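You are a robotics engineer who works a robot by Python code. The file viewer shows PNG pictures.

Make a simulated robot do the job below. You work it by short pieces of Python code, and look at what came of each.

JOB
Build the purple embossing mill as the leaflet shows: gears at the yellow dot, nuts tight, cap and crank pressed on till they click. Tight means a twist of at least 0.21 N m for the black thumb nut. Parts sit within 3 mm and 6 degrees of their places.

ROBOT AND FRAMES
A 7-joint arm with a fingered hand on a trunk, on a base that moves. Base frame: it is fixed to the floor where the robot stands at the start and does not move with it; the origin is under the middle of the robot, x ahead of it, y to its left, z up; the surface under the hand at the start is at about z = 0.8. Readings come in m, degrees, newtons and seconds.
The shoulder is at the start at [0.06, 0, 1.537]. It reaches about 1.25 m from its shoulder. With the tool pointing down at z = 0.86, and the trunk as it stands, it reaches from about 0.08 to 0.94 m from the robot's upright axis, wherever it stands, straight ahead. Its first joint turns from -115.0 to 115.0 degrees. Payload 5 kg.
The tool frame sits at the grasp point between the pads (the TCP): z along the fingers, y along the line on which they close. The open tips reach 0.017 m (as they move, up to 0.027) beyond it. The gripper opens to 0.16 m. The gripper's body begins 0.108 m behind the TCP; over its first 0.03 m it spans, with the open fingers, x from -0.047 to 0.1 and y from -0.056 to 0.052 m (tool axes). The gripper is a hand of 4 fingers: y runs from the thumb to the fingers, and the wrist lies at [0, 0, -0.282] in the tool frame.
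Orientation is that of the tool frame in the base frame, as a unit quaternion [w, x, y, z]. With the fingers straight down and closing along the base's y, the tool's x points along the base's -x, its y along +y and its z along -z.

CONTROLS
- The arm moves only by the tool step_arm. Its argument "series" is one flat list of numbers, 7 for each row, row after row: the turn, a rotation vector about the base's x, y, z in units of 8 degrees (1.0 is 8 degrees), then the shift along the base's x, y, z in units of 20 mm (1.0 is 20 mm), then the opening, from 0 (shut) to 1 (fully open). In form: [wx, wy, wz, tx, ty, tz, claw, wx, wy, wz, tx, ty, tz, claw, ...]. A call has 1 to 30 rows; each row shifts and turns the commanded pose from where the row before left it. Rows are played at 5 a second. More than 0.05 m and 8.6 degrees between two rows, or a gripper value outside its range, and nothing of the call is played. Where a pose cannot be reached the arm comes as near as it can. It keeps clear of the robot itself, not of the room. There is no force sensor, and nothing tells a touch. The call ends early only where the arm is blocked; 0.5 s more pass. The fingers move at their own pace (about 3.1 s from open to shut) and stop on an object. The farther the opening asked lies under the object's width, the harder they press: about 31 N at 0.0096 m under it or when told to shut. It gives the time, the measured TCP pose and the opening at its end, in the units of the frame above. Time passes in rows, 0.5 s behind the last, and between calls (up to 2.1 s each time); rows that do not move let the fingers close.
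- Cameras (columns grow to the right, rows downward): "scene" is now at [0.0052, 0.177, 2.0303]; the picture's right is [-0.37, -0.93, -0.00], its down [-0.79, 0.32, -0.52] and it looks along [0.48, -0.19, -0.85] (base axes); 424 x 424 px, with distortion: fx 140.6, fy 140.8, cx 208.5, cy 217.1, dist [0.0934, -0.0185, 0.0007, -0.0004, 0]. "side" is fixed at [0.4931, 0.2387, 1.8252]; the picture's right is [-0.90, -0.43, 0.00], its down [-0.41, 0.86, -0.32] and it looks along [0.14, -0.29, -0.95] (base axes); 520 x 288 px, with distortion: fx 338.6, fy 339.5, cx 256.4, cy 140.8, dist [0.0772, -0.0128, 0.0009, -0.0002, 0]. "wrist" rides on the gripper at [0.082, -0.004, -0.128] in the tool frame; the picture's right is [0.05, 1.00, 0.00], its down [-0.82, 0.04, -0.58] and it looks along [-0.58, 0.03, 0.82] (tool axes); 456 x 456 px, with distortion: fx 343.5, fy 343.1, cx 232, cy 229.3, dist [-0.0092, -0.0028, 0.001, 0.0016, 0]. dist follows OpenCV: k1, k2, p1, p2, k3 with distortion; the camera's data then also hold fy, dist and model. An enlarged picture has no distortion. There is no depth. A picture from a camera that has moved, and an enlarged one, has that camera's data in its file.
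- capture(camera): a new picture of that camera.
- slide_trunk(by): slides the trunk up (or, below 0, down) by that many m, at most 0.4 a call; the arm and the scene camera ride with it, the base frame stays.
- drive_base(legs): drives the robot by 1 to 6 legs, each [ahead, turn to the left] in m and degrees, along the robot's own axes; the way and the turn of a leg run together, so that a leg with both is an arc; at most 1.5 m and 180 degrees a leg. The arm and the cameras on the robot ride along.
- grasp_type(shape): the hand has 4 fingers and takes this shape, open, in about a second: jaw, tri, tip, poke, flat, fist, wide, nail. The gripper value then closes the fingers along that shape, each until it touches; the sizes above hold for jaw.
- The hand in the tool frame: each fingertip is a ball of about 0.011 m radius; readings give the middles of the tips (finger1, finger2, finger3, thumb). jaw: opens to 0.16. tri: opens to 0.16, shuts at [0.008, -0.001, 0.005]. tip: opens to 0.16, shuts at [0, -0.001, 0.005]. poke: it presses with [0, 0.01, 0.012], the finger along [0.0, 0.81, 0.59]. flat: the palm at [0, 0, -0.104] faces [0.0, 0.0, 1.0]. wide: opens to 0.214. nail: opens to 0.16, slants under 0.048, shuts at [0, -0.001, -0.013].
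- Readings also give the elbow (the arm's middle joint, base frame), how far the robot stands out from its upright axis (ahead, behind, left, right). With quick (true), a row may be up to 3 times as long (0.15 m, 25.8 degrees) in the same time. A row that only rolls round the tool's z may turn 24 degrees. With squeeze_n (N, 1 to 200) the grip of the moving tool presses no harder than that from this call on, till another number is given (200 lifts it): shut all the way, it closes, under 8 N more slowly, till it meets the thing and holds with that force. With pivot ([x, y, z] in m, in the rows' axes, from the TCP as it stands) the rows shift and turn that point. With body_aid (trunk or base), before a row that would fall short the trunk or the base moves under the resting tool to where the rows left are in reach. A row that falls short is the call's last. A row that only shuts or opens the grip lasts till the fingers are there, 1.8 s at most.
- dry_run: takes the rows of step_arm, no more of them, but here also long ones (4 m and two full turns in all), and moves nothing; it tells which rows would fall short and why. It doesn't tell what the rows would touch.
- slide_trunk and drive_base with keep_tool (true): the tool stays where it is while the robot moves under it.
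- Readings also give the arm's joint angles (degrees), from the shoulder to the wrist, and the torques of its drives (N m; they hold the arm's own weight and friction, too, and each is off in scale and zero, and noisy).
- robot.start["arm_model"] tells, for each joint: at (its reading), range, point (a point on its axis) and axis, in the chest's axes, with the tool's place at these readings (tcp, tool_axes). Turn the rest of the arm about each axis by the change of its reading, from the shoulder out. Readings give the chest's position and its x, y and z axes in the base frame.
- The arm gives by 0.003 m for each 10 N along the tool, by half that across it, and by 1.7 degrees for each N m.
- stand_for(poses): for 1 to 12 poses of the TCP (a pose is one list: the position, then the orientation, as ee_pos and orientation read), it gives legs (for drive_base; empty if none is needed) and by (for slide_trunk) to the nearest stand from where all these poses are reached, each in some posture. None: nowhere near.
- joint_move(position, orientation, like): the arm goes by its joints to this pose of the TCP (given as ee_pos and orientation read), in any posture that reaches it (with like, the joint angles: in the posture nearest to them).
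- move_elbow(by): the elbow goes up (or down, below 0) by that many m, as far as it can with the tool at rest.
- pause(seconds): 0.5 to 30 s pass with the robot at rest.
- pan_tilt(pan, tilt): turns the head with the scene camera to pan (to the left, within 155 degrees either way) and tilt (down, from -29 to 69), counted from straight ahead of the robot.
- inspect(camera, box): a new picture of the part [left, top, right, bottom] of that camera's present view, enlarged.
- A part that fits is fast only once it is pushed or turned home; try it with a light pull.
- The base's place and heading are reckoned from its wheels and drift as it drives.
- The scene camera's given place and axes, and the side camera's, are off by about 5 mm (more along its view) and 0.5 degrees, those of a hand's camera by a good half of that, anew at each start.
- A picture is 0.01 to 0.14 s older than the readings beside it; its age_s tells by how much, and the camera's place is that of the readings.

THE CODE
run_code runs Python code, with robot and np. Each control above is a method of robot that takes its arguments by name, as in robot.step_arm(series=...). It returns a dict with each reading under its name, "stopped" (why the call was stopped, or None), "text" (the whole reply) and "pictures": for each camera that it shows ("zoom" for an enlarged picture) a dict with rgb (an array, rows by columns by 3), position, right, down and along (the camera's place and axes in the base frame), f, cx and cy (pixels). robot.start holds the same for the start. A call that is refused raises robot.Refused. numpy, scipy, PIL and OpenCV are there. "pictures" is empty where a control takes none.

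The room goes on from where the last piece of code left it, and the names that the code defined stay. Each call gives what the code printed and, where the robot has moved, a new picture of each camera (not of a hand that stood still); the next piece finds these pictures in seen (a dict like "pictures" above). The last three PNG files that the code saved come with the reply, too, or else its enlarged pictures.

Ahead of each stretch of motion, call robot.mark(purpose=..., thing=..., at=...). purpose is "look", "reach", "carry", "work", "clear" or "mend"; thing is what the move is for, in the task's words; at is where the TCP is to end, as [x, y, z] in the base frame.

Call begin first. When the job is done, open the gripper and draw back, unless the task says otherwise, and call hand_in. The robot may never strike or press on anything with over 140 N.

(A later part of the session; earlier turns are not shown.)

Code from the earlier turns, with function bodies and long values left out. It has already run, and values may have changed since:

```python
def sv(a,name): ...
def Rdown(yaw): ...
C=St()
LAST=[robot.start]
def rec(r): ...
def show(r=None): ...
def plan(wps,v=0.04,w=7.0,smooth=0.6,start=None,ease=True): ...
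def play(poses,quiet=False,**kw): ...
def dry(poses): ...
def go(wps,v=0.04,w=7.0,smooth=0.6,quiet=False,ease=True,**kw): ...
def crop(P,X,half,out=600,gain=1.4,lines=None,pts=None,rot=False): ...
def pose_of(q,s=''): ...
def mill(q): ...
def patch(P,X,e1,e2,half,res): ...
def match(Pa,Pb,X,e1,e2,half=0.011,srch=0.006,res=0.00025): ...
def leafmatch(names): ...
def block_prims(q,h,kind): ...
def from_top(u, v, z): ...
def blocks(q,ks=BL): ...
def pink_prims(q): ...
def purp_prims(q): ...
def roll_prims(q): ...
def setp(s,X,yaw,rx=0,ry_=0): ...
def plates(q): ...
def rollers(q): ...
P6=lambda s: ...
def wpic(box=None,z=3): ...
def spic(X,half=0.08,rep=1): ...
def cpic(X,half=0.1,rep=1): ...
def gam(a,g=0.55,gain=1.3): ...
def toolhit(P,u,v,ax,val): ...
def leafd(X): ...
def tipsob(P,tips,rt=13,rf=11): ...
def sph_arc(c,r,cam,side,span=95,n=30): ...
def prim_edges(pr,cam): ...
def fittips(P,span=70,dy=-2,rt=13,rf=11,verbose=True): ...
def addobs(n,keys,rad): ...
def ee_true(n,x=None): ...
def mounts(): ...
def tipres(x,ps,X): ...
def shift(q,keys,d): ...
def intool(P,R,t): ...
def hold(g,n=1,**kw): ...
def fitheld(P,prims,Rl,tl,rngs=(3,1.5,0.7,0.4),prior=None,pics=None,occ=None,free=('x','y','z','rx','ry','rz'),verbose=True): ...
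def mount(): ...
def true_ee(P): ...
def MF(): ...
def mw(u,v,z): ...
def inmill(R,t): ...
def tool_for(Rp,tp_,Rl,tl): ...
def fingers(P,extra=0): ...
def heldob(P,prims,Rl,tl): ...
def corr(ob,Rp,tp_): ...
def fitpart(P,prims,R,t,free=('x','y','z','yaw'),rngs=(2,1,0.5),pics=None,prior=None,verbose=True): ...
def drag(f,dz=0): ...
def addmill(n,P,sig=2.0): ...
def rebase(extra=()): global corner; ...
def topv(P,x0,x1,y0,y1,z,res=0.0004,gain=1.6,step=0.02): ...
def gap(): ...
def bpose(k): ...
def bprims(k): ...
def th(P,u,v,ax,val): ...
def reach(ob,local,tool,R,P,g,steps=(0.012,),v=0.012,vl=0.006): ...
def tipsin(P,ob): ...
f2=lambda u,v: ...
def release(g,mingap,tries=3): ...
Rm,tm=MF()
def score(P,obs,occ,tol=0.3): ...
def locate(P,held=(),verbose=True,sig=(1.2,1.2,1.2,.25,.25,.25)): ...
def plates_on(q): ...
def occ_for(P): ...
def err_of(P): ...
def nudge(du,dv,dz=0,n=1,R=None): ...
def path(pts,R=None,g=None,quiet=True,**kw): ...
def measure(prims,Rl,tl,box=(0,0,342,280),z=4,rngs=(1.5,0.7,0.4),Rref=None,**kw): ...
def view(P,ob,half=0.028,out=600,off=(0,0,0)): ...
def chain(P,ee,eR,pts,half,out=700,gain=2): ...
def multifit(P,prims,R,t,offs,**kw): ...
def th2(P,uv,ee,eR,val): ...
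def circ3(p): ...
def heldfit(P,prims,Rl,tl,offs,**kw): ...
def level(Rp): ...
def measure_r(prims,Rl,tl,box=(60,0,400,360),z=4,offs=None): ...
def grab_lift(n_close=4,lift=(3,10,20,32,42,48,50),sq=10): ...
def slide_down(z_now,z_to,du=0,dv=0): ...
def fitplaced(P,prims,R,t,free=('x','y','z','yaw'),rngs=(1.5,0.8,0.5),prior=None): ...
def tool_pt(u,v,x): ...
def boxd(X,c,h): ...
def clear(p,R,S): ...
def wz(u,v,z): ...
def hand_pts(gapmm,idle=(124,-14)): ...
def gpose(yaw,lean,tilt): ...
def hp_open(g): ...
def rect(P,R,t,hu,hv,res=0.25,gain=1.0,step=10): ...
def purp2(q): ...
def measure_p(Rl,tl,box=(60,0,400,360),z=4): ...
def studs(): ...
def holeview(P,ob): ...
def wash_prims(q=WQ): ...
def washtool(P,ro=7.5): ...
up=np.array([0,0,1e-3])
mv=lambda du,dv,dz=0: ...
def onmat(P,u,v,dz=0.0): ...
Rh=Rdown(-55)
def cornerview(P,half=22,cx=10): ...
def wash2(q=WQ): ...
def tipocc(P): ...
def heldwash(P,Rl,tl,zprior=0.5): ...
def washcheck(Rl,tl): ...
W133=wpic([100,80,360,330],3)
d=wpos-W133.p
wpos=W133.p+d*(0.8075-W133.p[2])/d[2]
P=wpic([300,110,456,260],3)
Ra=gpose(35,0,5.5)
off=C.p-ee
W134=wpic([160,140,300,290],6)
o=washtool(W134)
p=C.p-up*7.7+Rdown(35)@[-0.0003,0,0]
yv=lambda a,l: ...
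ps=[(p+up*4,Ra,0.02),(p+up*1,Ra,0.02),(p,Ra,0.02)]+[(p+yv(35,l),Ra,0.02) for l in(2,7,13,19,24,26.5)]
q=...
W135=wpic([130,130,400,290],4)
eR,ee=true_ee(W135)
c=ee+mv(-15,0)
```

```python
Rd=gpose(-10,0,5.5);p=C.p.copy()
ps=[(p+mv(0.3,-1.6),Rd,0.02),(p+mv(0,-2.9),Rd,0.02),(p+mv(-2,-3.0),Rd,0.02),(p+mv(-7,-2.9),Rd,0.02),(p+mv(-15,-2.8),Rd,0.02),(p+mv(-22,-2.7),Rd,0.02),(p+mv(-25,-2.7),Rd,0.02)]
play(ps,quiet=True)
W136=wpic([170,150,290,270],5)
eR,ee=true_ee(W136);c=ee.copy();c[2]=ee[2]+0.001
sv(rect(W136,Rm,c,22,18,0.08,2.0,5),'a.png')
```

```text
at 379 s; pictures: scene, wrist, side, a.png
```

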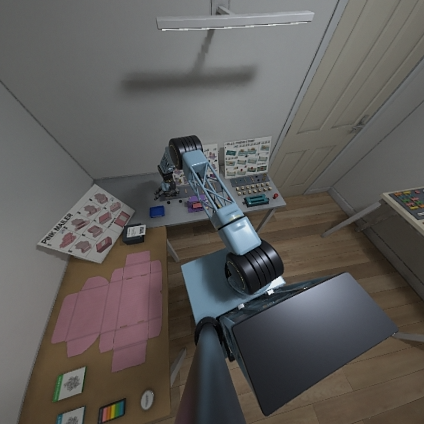

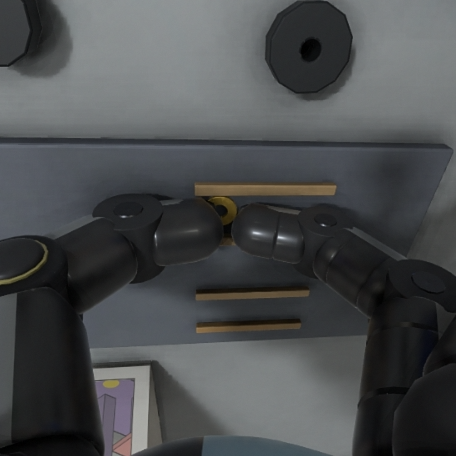

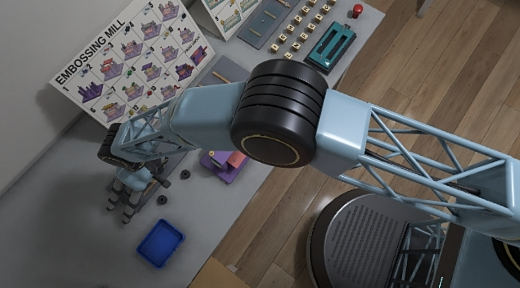

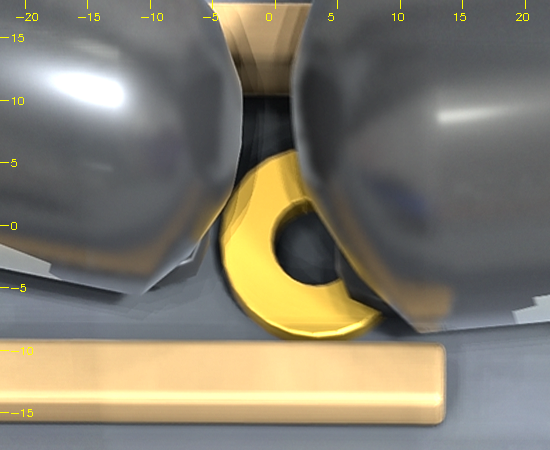

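```python
p=C.p.copy()
ps=plan([(p+mv(-65,1.6),Rd,0.02)],v=0.012)
pe=p+mv(-65,1.6);we=pe+mv(3.5,-1);Rv_=gpose(-55,0,2.5)
pb=we-Rh@[0.0145,-0.001,0]
ps+=[(pe+up*5,Rd,0.02)]+plan([((pe+pb)/2+up*12,gpose(-32,0,4),0.0),(pb+up*10,Rv_,0.0)],start=(pe+up*5,Rd,0.02),v=0.008,w=8)
play(ps,squeeze_n=2)
W137=wpic([160,80,300,260],5)
eR,ee=true_ee(W137);c=ee+Rh@[0.03,0,0];c[2]=0.8075+0.0003
sv(gam(rect(W137,np.stack([Rh[:,1],Rh[:,0],[0,0,1]],1),c,22,35,0.08,2.0,5),0.8),'a.png');print(ee,C.p)
```

```text
t 383.2 stop None pos [0.8963, 0.2351, 0.8128] err mm [ 0.6 -0.9 -2.5] rot err [ 0.12 -0.18 -0.18] grip 0.0
 tips [[0.0307, 0.1161, -0.0072], [-0.0002, 0.0095, -0.0122], [-0.0297, 0.113, -0.0049], [0.0002, -0.0111, -0.014]] 
 q [-17.9, 74.2, -5.1, 59.3, 8.2, 44.4, -23.9] tau [0.7, -51.29, -1.03, -12.95, 0.04, 0.02, 0.21] chest z 1.2856
[0.89703876 0.23401498 0.81306577] [0.89572226 0.23604507 0.81532247]
at 383 s; pictures: scene, wrist, side, a.png
```

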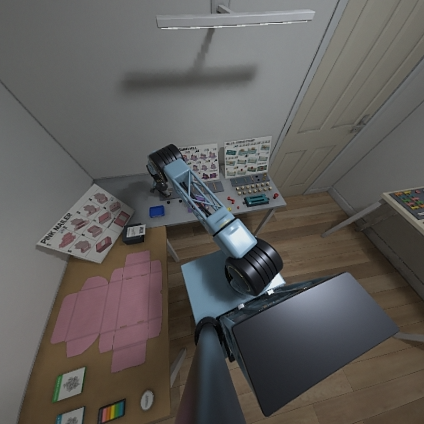

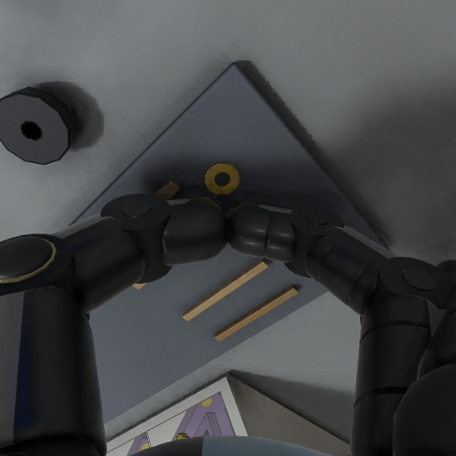

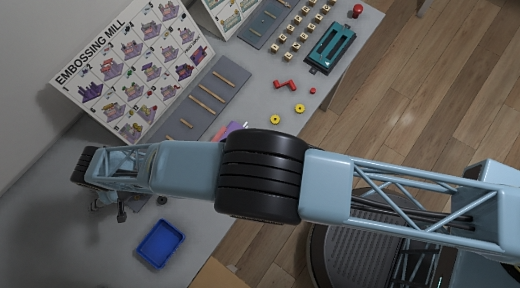

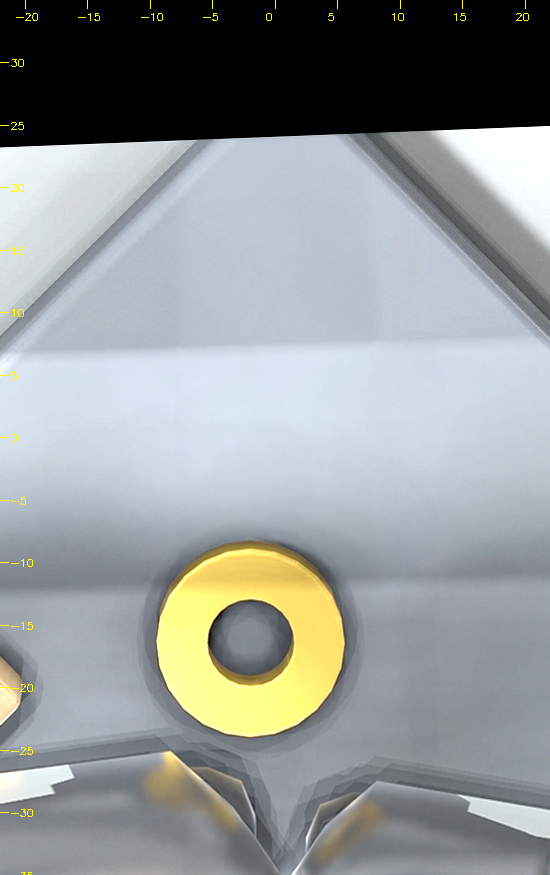

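```python
p=C.p.copy();p[2]=0.8046;dvec=Rh@[1,0.055,0]
play([(p+dvec*0.001+up*6,Rv_,0.0),(p+dvec*0.002+up*2,Rv_,0.0)]+[(p+dvec*d/1000,Rv_,0.0) for d in(3.5,7,12,18,24,30,35,38,39)])
W138=wpic([160,120,300,260],6)
sv(cornerview(W138),'a.png')
```

```text
t 385.6 stop None pos [0.8771, 0.2689, 0.8057] err mm [ 2.  -0.3  1.1] rot err [-0.13 -0.18 -0.19] grip 0.0
 tips [[0.0307, 0.1161, -0.0072], [-0.0002, 0.0095, -0.0122], [-0.03, 0.1155, -0.006], [0.0002, -0.0108, -0.0151]] 
 q [-20.6, 73.8, -5.2, 61.4, 8.2, 42.6, -21.6] tau [-1.0, -44.05, -0.03, -9.82, 0.47, 0.24, 0.18] chest z 1.2856
at 386 s; pictures: scene, wrist, side, a.png
```

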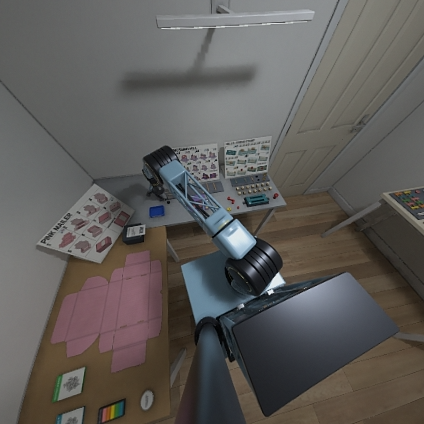

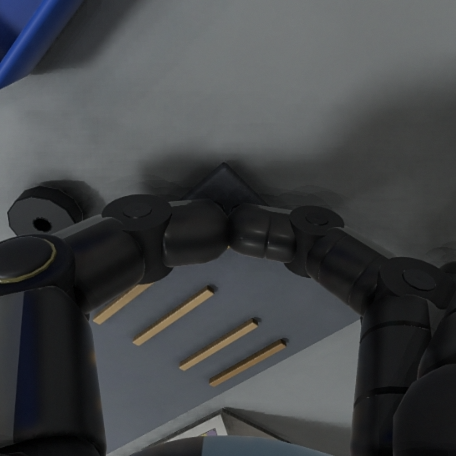

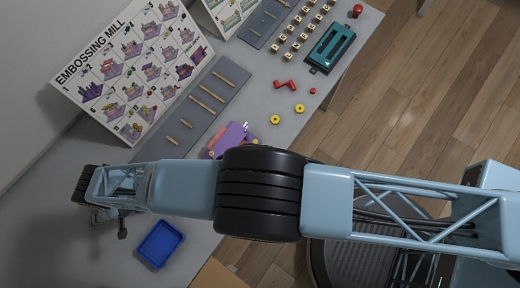

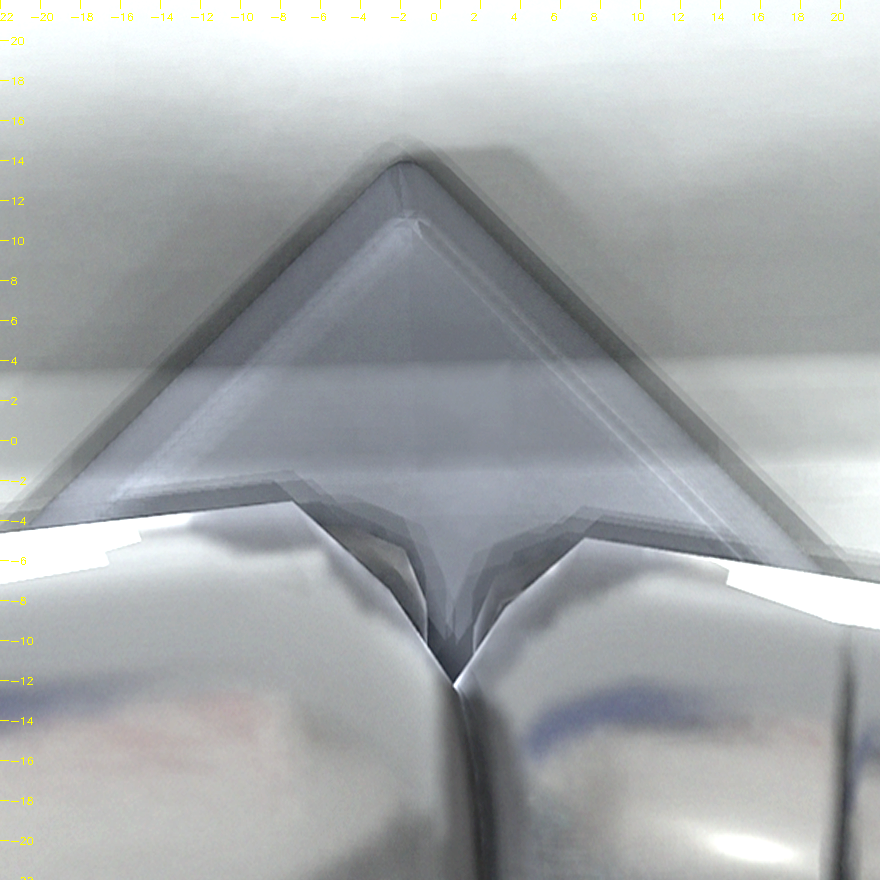

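```python
robot.mark(purpose='mend',thing='second washer (slipped out of the V)',at=[float(x) for x in C.p-Rh@[0.028,0,0]+up*14])
p=C.p.copy()
play([(p+up*5,Rv_,0.0),(p+up*11-Rh@[0.004,0,0],Rv_,0.0),(p+up*14-Rh@[0.015,0.002,0],Rv_,0.0),(p+up*14-Rh@[0.026,0.004,0],Rv_,0.0),(p+up*14-Rh@[0.03,0.004,0],Rv_,0.0)])
W139=wpic([130,60,330,280],4)
eR,ee=true_ee(W139);c=ee+Rh@[0.022,0,0];c[2]=0.8075
sv(gam(rect(W139,np.stack([Rh[:,1],Rh[:,0],[0,0,1]],1),c,30,38,0.09,2.0,5),0.8),'a.png');print(ee,C.p)
```

```text
t 387.0 stop None pos [0.8901, 0.2413, 0.8164] err mm [ 1.1 -1.1 -2.2] rot err [-0.08 -0.07 -0.18] grip 0.0
 tips [[0.0307, 0.1161, -0.0072], [-0.0002, 0.0095, -0.0122], [-0.03, 0.1155, -0.006], [0.0005, -0.0107, -0.0131]] 
 q [-18.4, 73.4, -4.8, 60.8, 7.9, 43.7, -23.4] tau [0.91, -50.71, -1.5, -12.98, 0.04, -0.12, 0.23] chest z 1.2855
[0.88969184 0.24055421 0.81644048] [0.88904054 0.24235345 0.8186    ]
at 387 s; pictures: scene, wrist, side, a.png
```

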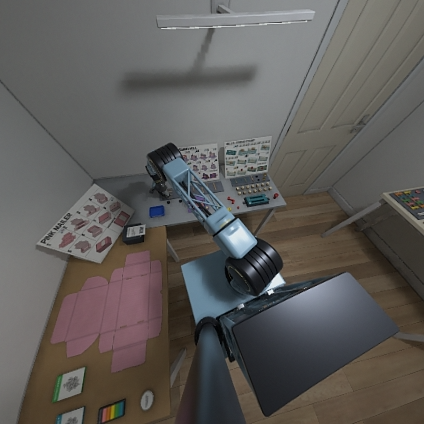

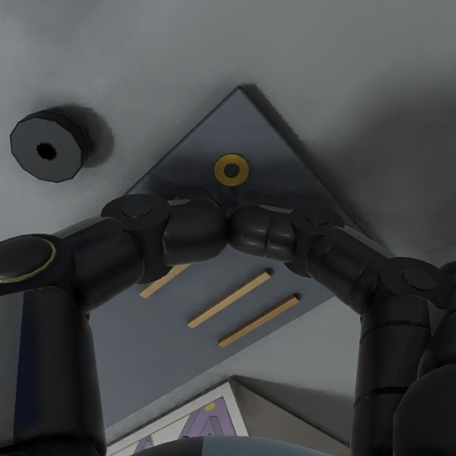

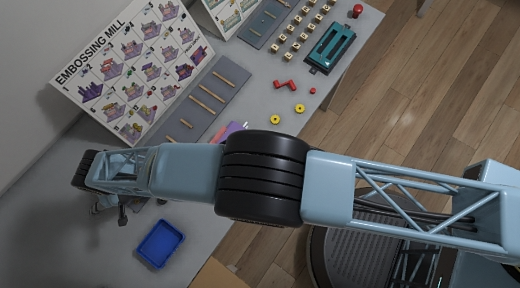

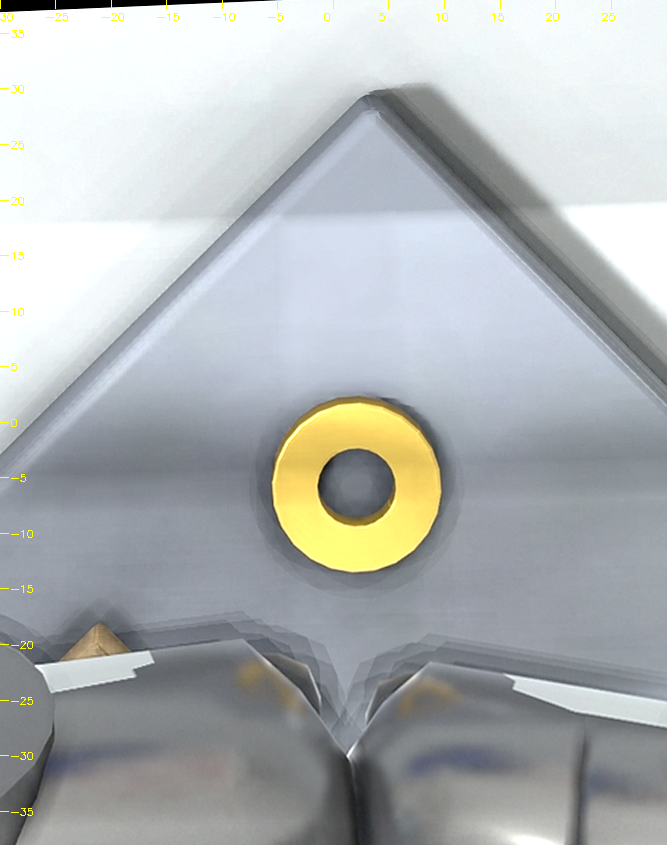

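```python
robot.mark(purpose='work',thing='second washer (slide it to the corner of the mat)',at=[0.868,0.274,0.806])
p=C.p+Rh@[0.0045,0.0040,0];p[2]=0.8042;dvec=Rh@[1,0.03,0]
play([(p+up*10-dvec*0.001,Rv_,0.0),(p+up*5.5,Rv_,0.0),(p+up*1.5,Rv_,0.0),(p+dvec*0.001,Rv_,0.0)]+[(p+dvec*d/1000,Rv_,0.0) for d in(3,6,10,14,17,18)])
W140=wpic([160,110,300,260],6)
sv(cornerview(W140,22,15),'a.png')
```

```text
t 389.4 stop None pos [0.8814, 0.262, 0.8073] err mm [ 1.5 -1.4  3.1] rot err [ 0.12 -0.18 -0.18] grip 0.0
 tips [[0.0307, 0.1161, -0.0072], [-0.0002, 0.0095, -0.0122], [-0.03, 0.1155, -0.006], [-0.0001, -0.0101, -0.0159]] 
 q [-19.8, 74.2, -4.8, 60.6, 7.9, 43.0, -21.9] tau [0.16, -44.88, -0.83, -10.47, 0.29, -0.25, 0.28] chest z 1.2856
at 389 s; pictures: scene, wrist, side, a.png
```

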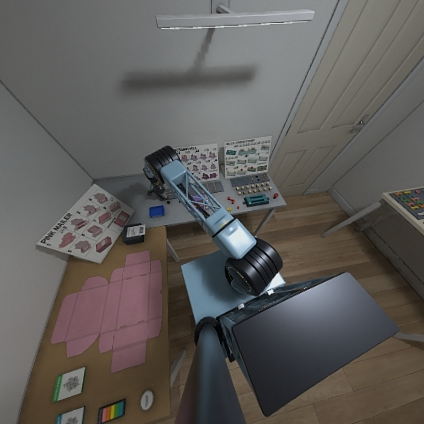

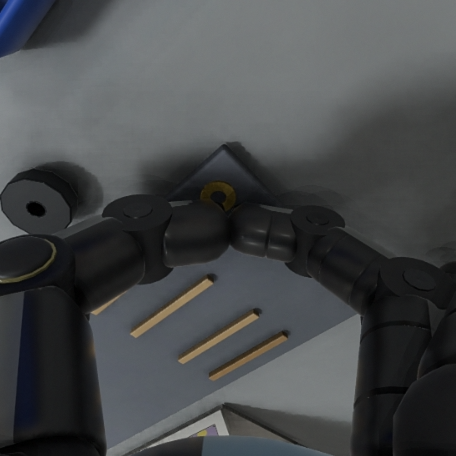

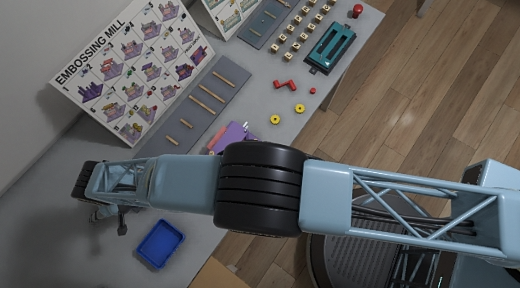

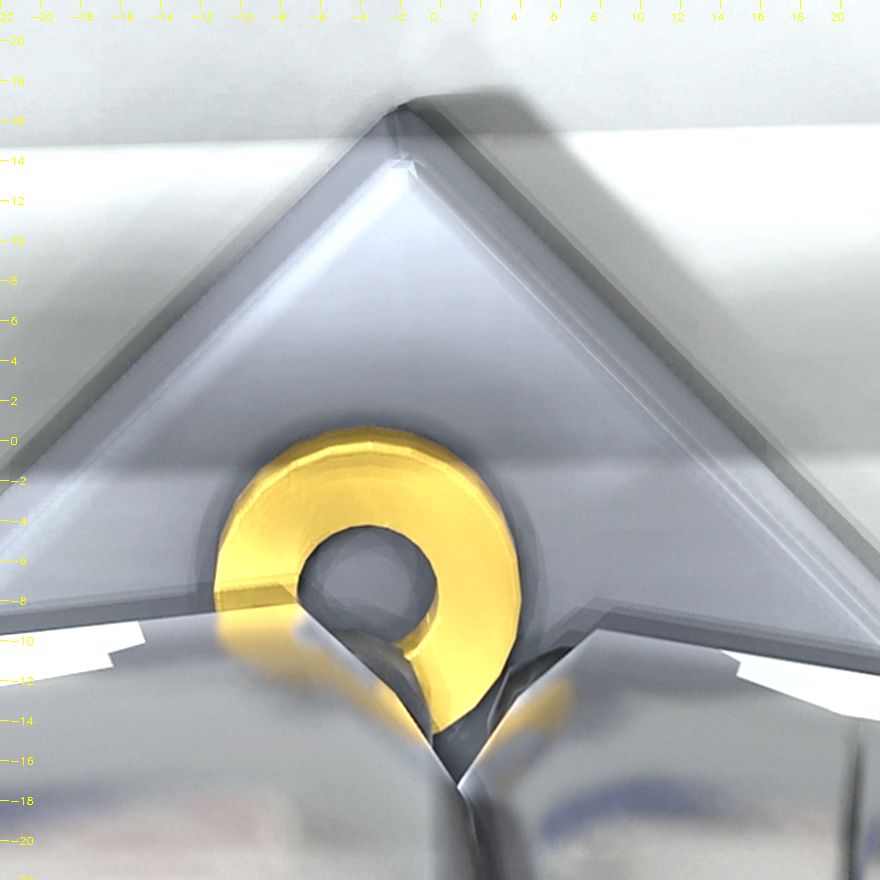

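```python
p=C.p.copy();dvec=Rh@[1,0.1,0]
play([(p+dvec*d/1000,Rv_,0.0) for d in(2,5,9,12,13)])
W141=wpic([160,120,300,260],6)
sv(cornerview(W141,16),'a.png')
```

```text
t 390.7 stop None pos [0.8754, 0.2729, 0.8064] err mm [ 1.9 -1.9  2.2] rot err [ 0.12 -0.18 -0.03] grip 0.0
 tips [[0.0307, 0.1161, -0.0072], [-0.0002, 0.0095, -0.0122], [-0.03, 0.1155, -0.006], [-0.0001, -0.0101, -0.0159]] 
 q [-20.7, 74.0, -4.9, 61.1, 7.9, 42.7, -21.1] tau [-0.17, -44.91, -1.08, -10.99, 0.33, -0.18, 0.26] chest z 1.2856
at 391 s; pictures: scene, wrist, side, a.png
```

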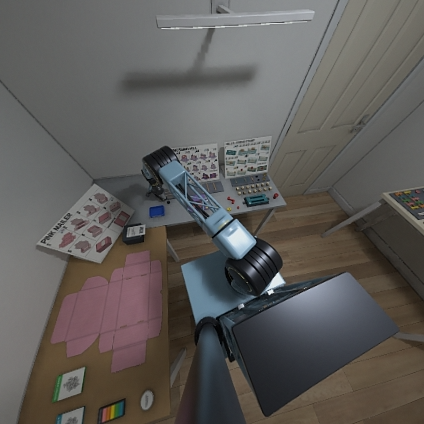

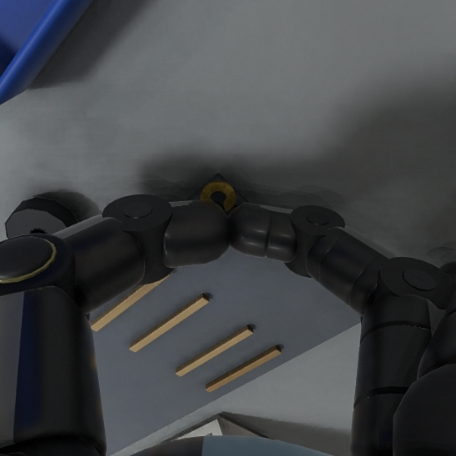

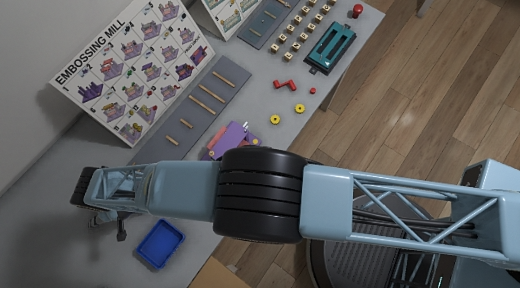

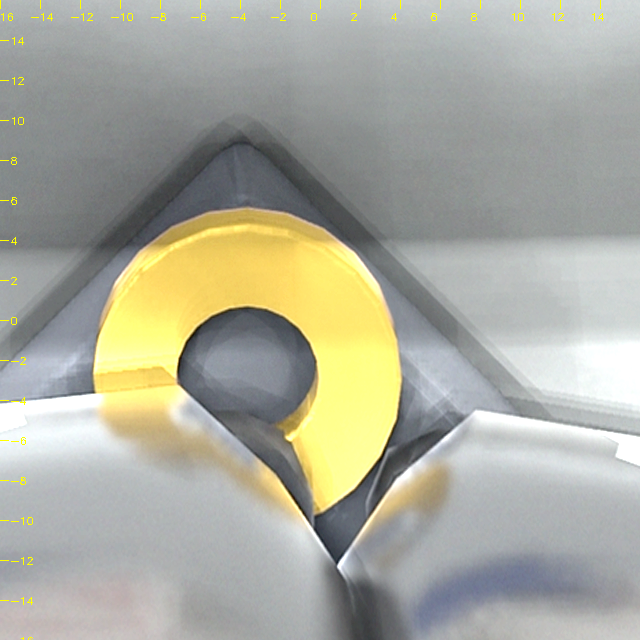

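```python
p=C.p.copy();dvec=Rh@[1,-0.06,0]
play([(p+dvec*d/1000+up*0.2*d,Rv_,0.0) for d in(1.5,2.8)])
W142=wpic([160,120,300,260],6)
sv(cornerview(W142,16),'a.png')
```

```text
t 391.4 stop None pos [0.8739, 0.276, 0.8069] err mm [ 2.2 -1.   2.1] rot err [-0.03 -0.23 -0.08] grip 0.0
 tips [[0.0307, 0.1161, -0.0072], [-0.0002, 0.0095, -0.0122], [-0.03, 0.1155, -0.006], [-0.0001, -0.0101, -0.0159]] 
 q [-20.9, 73.8, -4.8, 61.4, 7.9, 42.5, -20.9] tau [0.54, -45.79, -0.88, -10.64, 0.17, -0.08, 0.16] chest z 1.2855
at 391 s; pictures: scene, wrist, side, a.png
```

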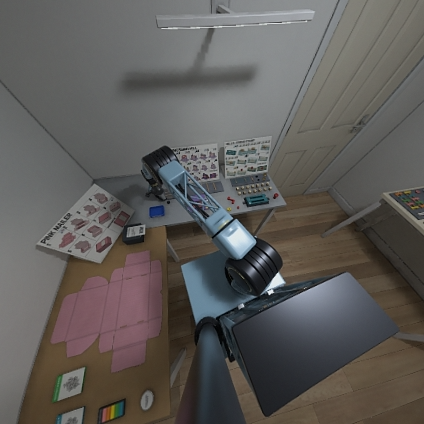

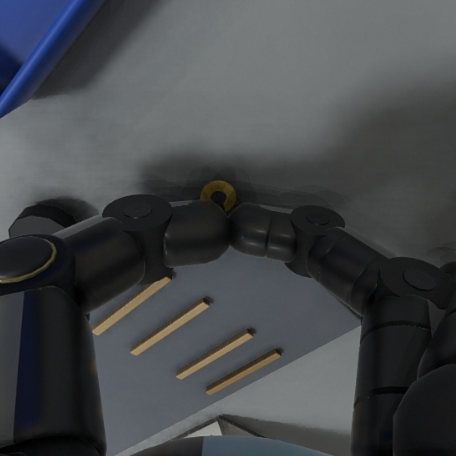

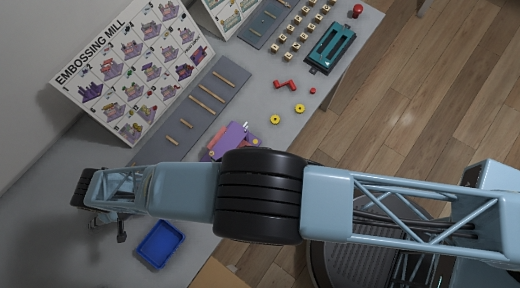

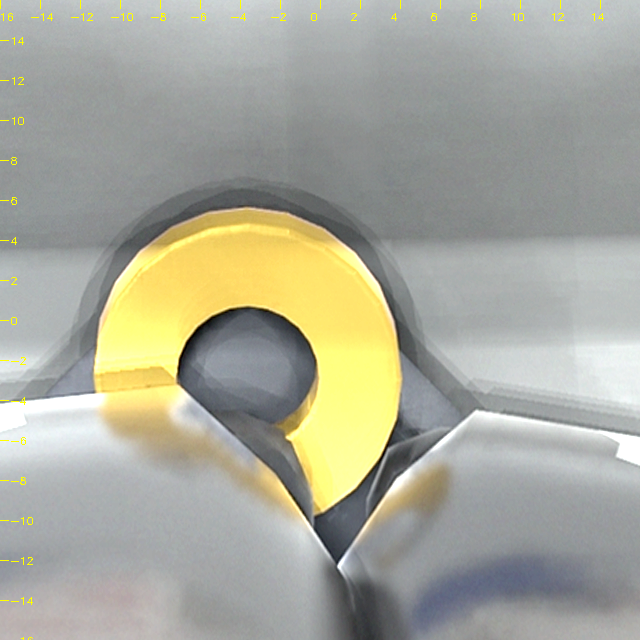

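```python
p=C.p.copy();Rg=gpose(-55,0,2.5)
pw=p+Rh@[0.0081+0.0015,-0.0032,0]
robot.mark(purpose='reach',thing='second washer',at=[float(x) for x in pw])
play([(p+up*4-Rh@[0.0008,0,0],Rv_,0.0),(p+up*11,Rg,0.0),(p+up*12+Rh@[0.003,0,0],Rg,0.11),(pw+up*12,Rg,0.11),(pw+up*11,Rg,0.11),(pw+up*9.5,Rg,0.11),(pw+up*8.3,Rg,0.11)],squeeze_n=5);print(gap())
W143=wpic([160,130,300,270],6)
wpos=true_ee(W143)[1]-up*5.5-Rh@[0.002,0,0];o=washtool(W143)
sv(gam(crop(W143,true_ee(W143)[1]-up*3,0.022,700,1.6),0.7),'a.png')
```

```text
t 393.3 stop None pos [0.8652, 0.2824, 0.8124] err mm [ 1.6 -0.6 -0.7] rot err [-0.03 -0.23 -0.08] grip 0.0174
 tips [[0.0297, 0.1225, -0.0135], [-0.0004, 0.0194, -0.0122], [-0.0297, 0.119, -0.0092], [0.0002, -0.0204, -0.014]] 
 q [-21.6, 72.5, -4.8, 63.5, 7.8, 41.8, -20.4] tau [0.04, -50.67, -0.75, -12.08, 0.18, -0.22, 0.2] chest z 1.2855
15.800000000000004
scores [41, 41, 41, 41, 41, 41, 15, 15, 12] shift [-1.51 -0.38  0.89]
washer [0.8646 0.2791 0.8071] in tool [-1.43 -1.66  4.54]
at 393 s; pictures: scene, wrist, side, a.png
```

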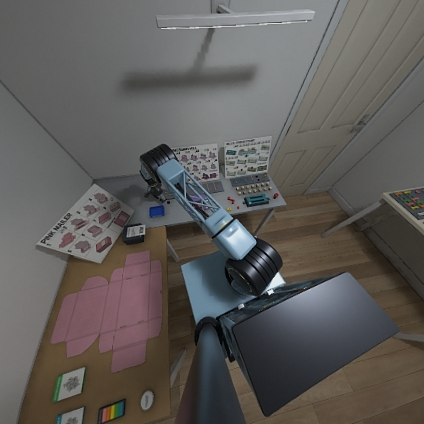

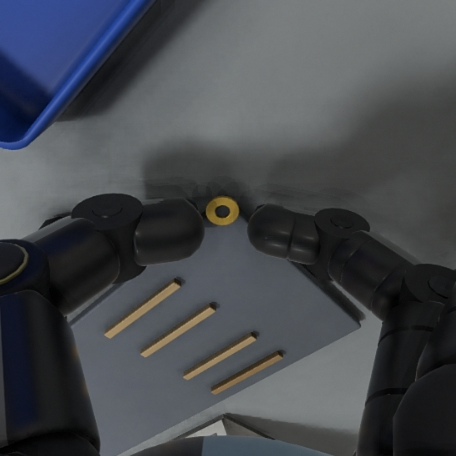

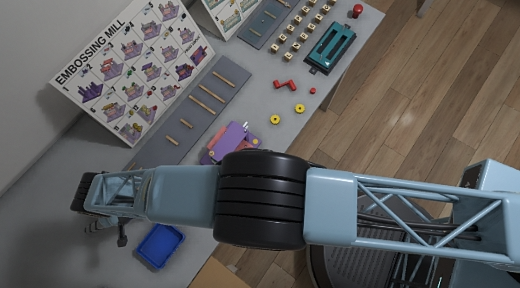

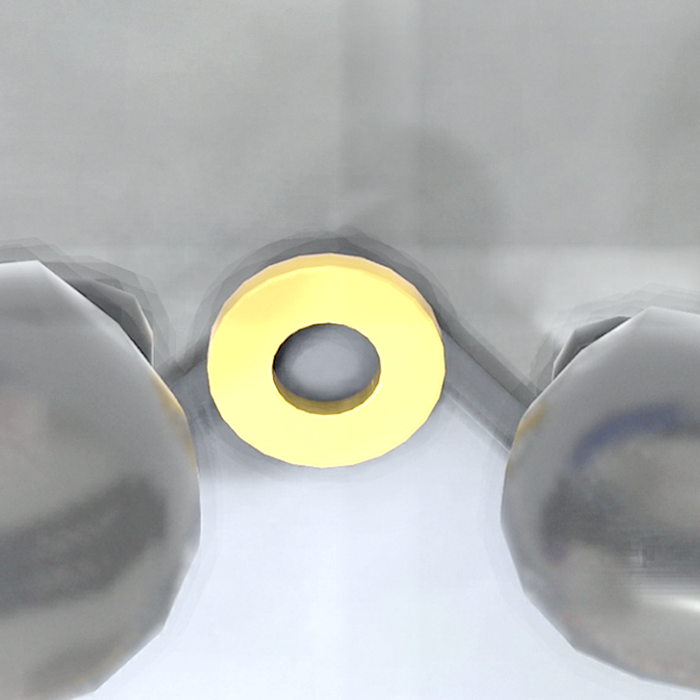

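```python
p=C.p+Rh@[0.0,-0.0014,0]-up*6.5
play([(p+up*3.5,Rg,0.11),(p+up*1,Rg,0.11),(p,Rg,0.09),(p+up*0.05,Rg,0.07)],quiet=True);print(gap())
W144=wpic([160,140,300,280],6);wpos=o[0][1];o=washtool(W144);show()
sv(gam(crop(W144,true_ee(W144)[1],0.018,700,1.6),0.7),'a.png')
```

```text
10.899999999999999
scores [34, 34, 33, 33, 31, 21, 20, 16, 12] shift [-0.18  0.26  1.05]
washer [0.8645 0.2794 0.8082] in tool [-1.35 -0.26 -2.12]
t 395.0 stop None pos [0.8638, 0.2819, 0.8062] err mm [ 1.4 -0.3 -0.4] rot err [-0.03 -0.23 -0.08] grip 0.0108
 tips [[0.0297, 0.1225, -0.0135], [-0.0007, 0.0153, -0.0121], [-0.0301, 0.1207, -0.0123], [-0.0013, -0.0196, -0.0144]] 
 q [-21.6, 72.9, -4.7, 63.6, 7.8, 41.3, -20.4] tau [0.56, -51.36, -1.12, -12.82, 0.09, -0.07, 0.2] chest z 1.2855
at 395 s; pictures: scene, wrist, side, a.png
```

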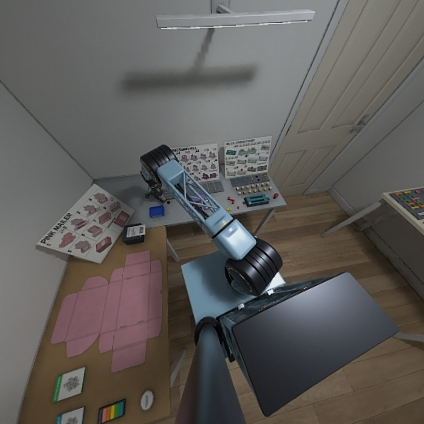

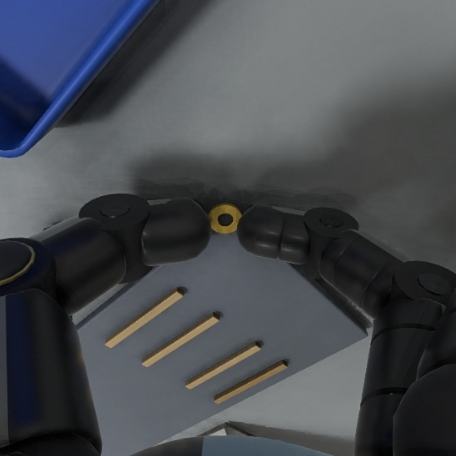

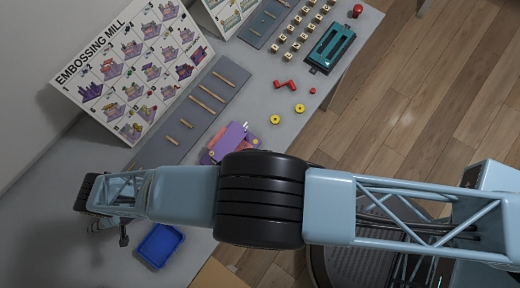

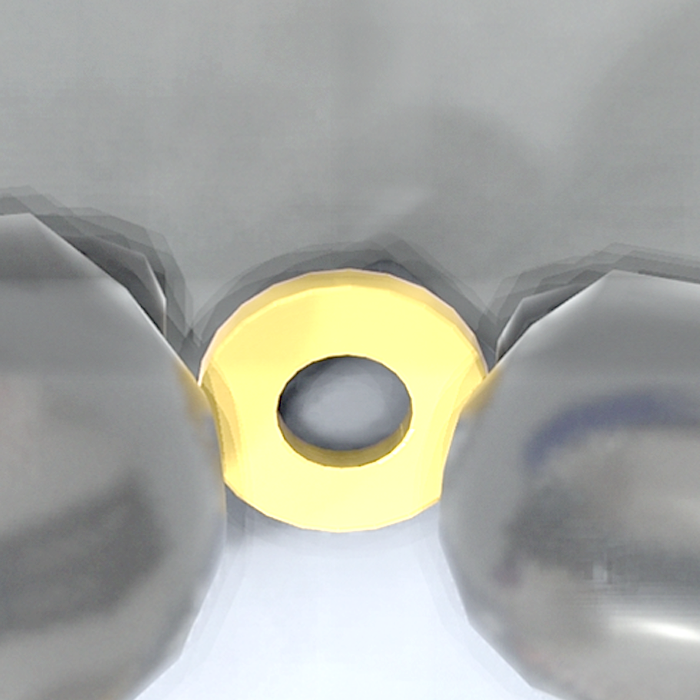

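```python
p=C.p+Rh@[-0.0002,0.0005,0]-up*0.7
play([(p,Rg,0.07),(p+up*0.05,Rg,0.045),(p,Rg,0.025)],squeeze_n=4);print(gap())
W145=wpic([160,140,300,280],6)
im=gam(crop(W145,true_ee(W145)[1],0.018,600,1.6),0.7)
if LAST[0]['grip_width']>0.0055:
    robot.mark(purpose='carry',thing='second washer',at=[float(x) for x in mw(55,-19,95)])
    play([(p+up*h,Rg,0.025) for h in(2,5,10,15,18)]);print(gap())
    W146=wpic([160,140,300,280],6)
    im=np.hstack([im,gam(crop(W146,true_ee(W146)[1],0.018,600,1.6),0.7)])
sv(im,'a.png')
```

```text
t 396.2 stop None pos [0.8643, 0.2816, 0.8046] err mm [ 1.3 -0.7 -1.3] rot err [-0.03 -0.23 -0.08] grip 0.0082
 tips [[0.0296, 0.1161, -0.0077], [0.0003, 0.0138, -0.0128], [-0.0301, 0.1137, -0.0057], [0.0001, -0.0177, -0.0142]] 
 q [-21.5, 73.1, -4.7, 63.3, 7.8, 41.4, -20.4] tau [1.0, -49.57, -0.69, -12.5, 0.04, -0.43, 0.12] chest z 1.2855
7.5
t 397.6 stop None pos [0.8639, 0.2806, 0.8223] err mm [ 0.9 -1.7 -1.6] rot err [-0.03 -0.23 -0.08] grip 0.0059
 tips [[0.0298, 0.1155, -0.0053], [0.0008, 0.0135, -0.0117], [-0.0303, 0.1111, -0.0038], [0.0001, -0.0169, -0.0138]] 
 q [-21.6, 71.4, -4.7, 64.4, 7.7, 42.0, -20.3] tau [1.26, -49.18, -1.3, -14.12, 0.06, -0.06, 0.35] chest z 1.2856
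6.399999999999995
at 398 s; pictures: scene, wrist, side, a.png
```

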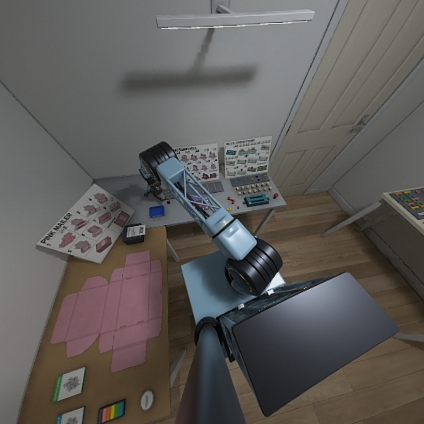

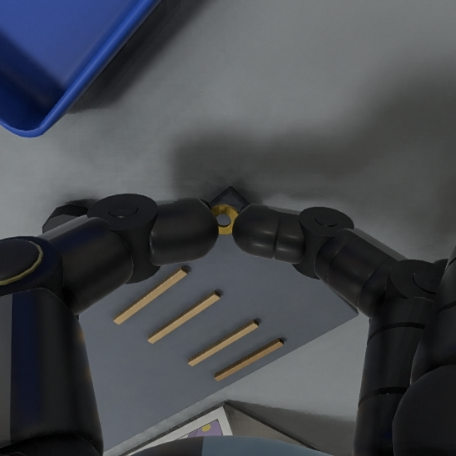

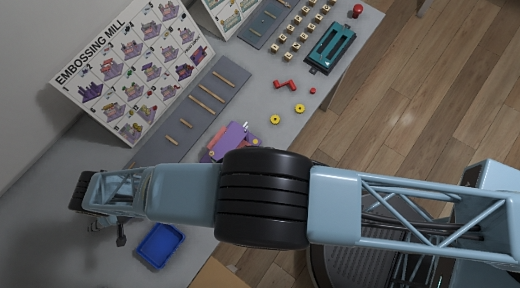

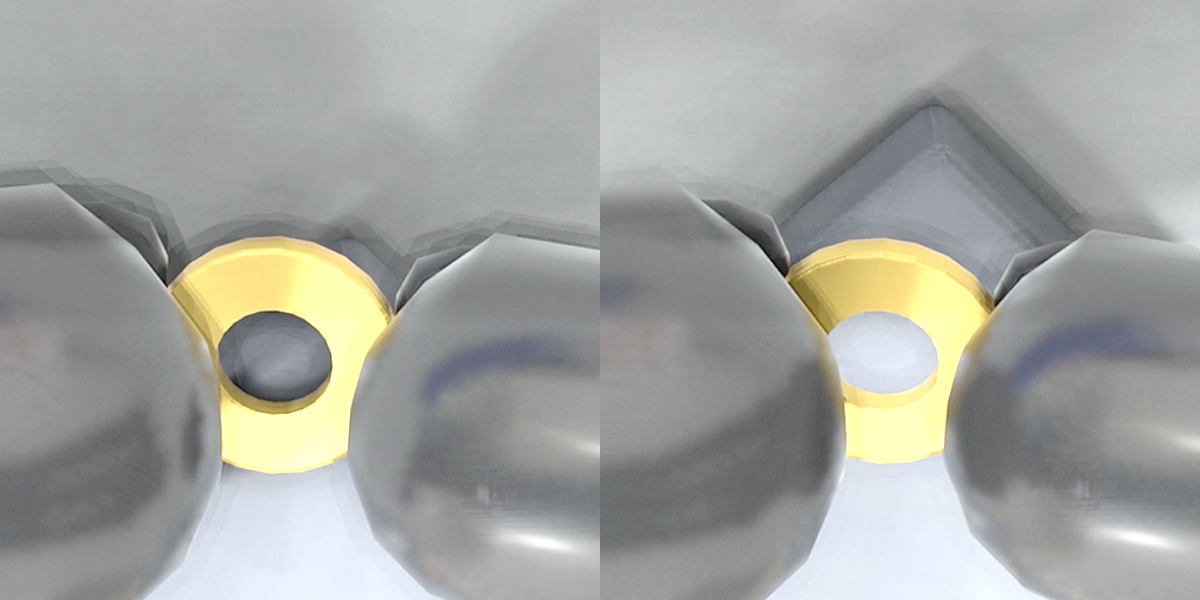

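```python
Rl=Rg.T@np.eye(3);tl=np.array([-1.3,-1.1,-2.8])
Rl,tl,ob=heldwash(W146,Rl,tl)
RT=gpose(-75,0,2.5)
pT=mw(55.15,-19.25,98.3+6.5)-RT@tl/1000;print(pT)
robot.mark(purpose='carry',thing='second washer',at=[float(x) for x in pT])
ps=plan([(C.p+[-0.004,-0.008,0.04],Rg,0.025,0.015),(C.p+[-0.04,-0.07,0.10],Rg,0.025),(np.array([0.73,0.04,0.945]),RT,0.025),(pT+[0.008,0.018,0.02],RT,0.025),(pT+[0,0,0.008],RT,0.025,0.012),(pT,RT,0.025,0.005)],v=0.03,smooth=0.9)
dry(ps);play(ps)
Rl,tl,ob=washcheck(Rl,tl)
```

```text
[28, 28, 28, 26, 21, 20] washer in tool [-1.55 -0.94 -2.76] normal [-0.029 -0.033 -0.999]
[ 0.67283212 -0.04949583  0.91419833]
21 rows: every row is in reach
t 402.2 stop None pos [0.6736, -0.051, 0.9132] err mm [ 0.8 -1.5 -1. ] rot err [-0.1   0.12  0.11] grip 0.0059
 tips [[0.0298, 0.1155, -0.0053], [0.0008, 0.0135, -0.0117], [-0.0303, 0.1111, -0.0038], [0.0001, -0.0169, -0.0138]] 
 q [1.2, 46.0, -4.8, 111.5, 11.9, 20.8, -30.6] tau [-0.51, -37.9, -1.43, -8.74, 0.13, -0.09, 0.23] chest z 1.2867
[25, 25, 24, 23, 20, 19] washer in tool [-1.53 -0.78 -2.81] normal [ 0.001 -0.09  -0.996]
washer in mill [ 55.98 -17.08 103.36]
at 402 s; pictures: scene, wrist, side, a.png
```

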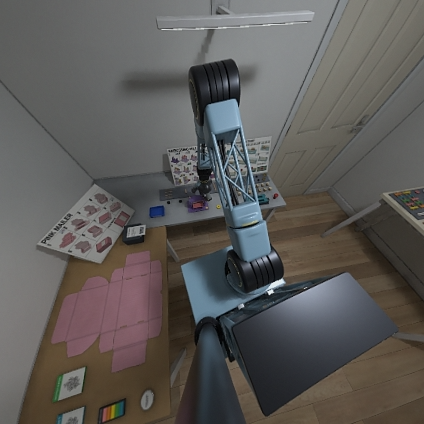

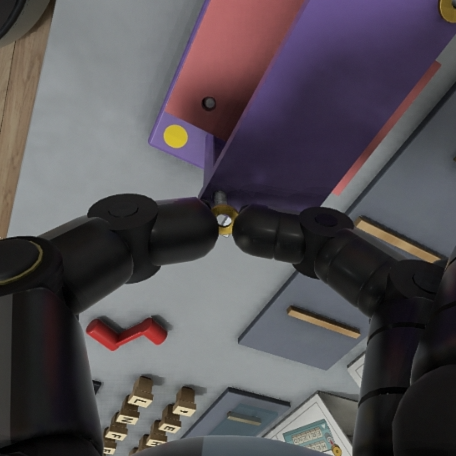

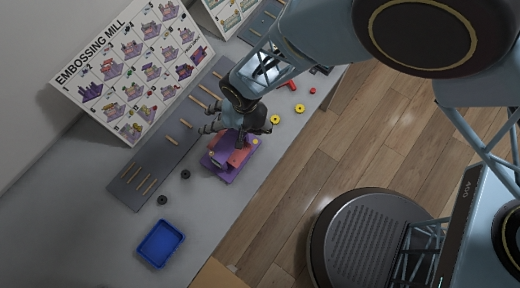

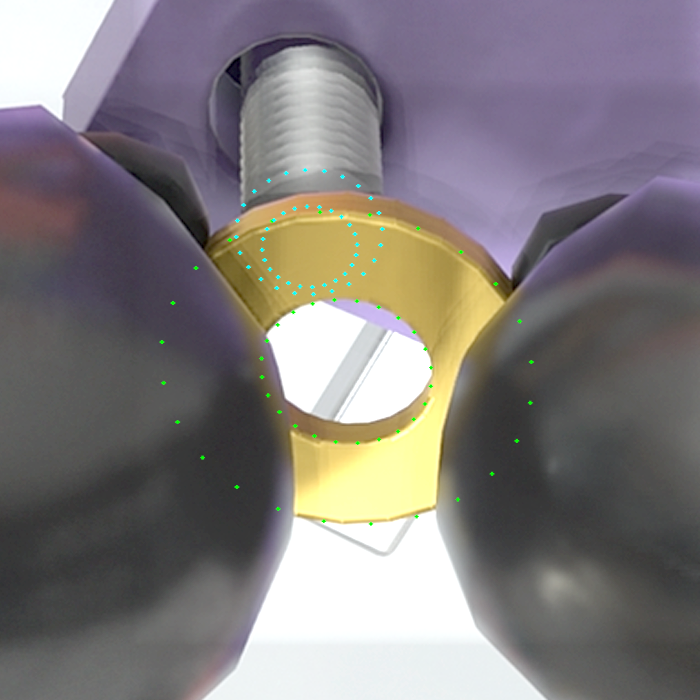

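```python
path([(-0.6,-1.5,-1.5),(-0.8,-2.1,-3.0),(-0.8,-2.1,-4.0)])
Rl,tl,ob=washcheck(Rl,tl)
```

```text
[26, 25, 25, 25, 22, 20] washer in tool [-1.5  -0.77 -2.84] normal [-0.007 -0.093 -0.996]
washer in mill [ 54.99 -20.35  99.76]
at 403 s; pictures: scene, wrist, side, a.png
```

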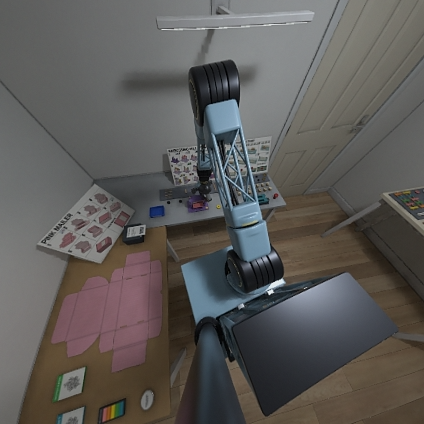

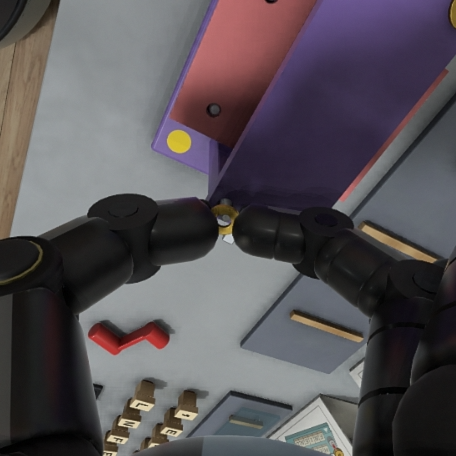

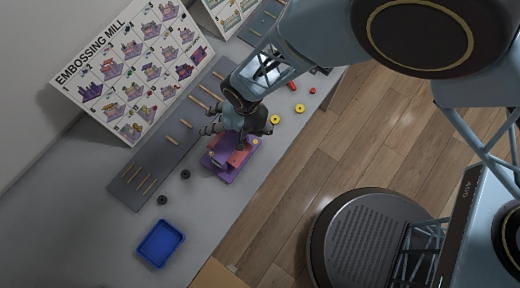

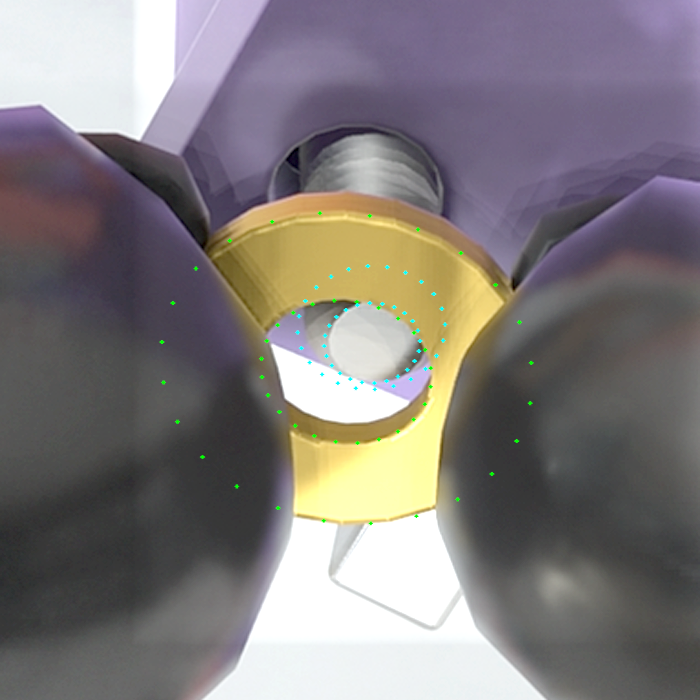

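```python
path([(0.05,0.7,-0.6),(0.05,0.75,-1.4)])
Rl,tl,ob=washcheck(Rl,tl)
e=inmill(*ob[0][:2])[0]-[55.15,-19.25,0]
if np.hypot(e[0],e[1])<0.75:
    path([(-e[0]*.5,-e[1]*.5,-1.3),(-e[0]*.5,-e[1]*.5,-3),(-e[0]*.5,-e[1]*.5,-4.3)]);Rl,tl,ob=washcheck(Rl,tl)
```

```text
[25, 24, 23, 23, 21, 19] washer in tool [-1.56 -0.82 -2.81] normal [-0.016 -0.061 -0.998]
washer in mill [ 54.97 -20.1   97.85]
at 404 s; pictures: scene, wrist, side, a.png
```

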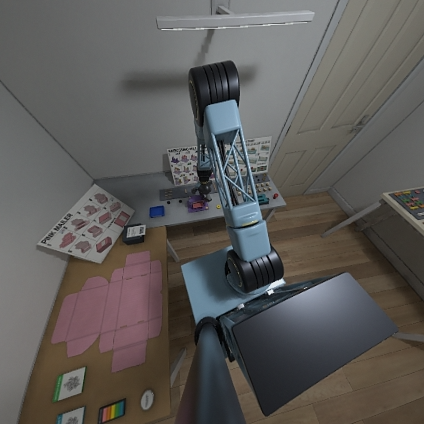

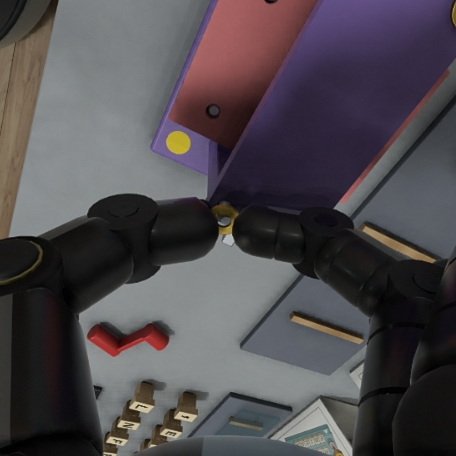

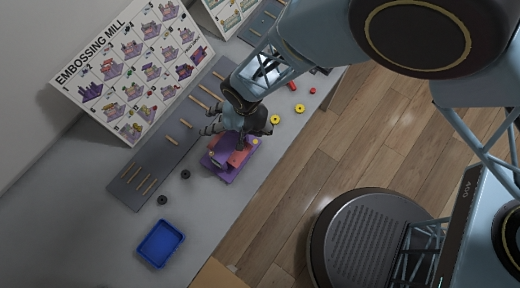

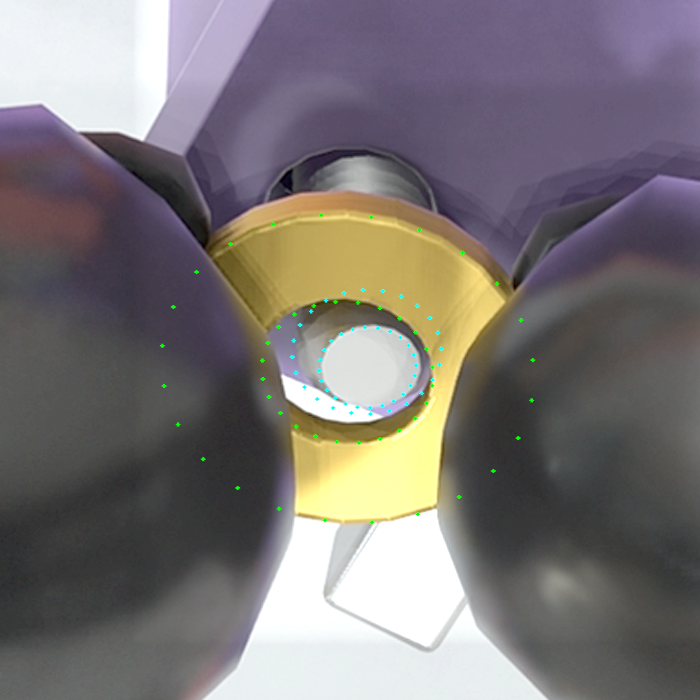

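```python
path([(0.1,0.55,-0.1),(0.1,0.6,-1.0),(0.1,0.6,-2.5),(0.1,0.6,-3.9)])
Rl,tl,ob=washcheck(Rl,tl)
```

```text
[26, 26, 25, 25, 25, 21] washer in tool [-1.5  -0.71 -2.81] normal [-0.057 -0.12  -0.991]
washer in mill [ 55.41 -18.95  94.13]
at 405 s; pictures: scene, wrist, side, a.png
```

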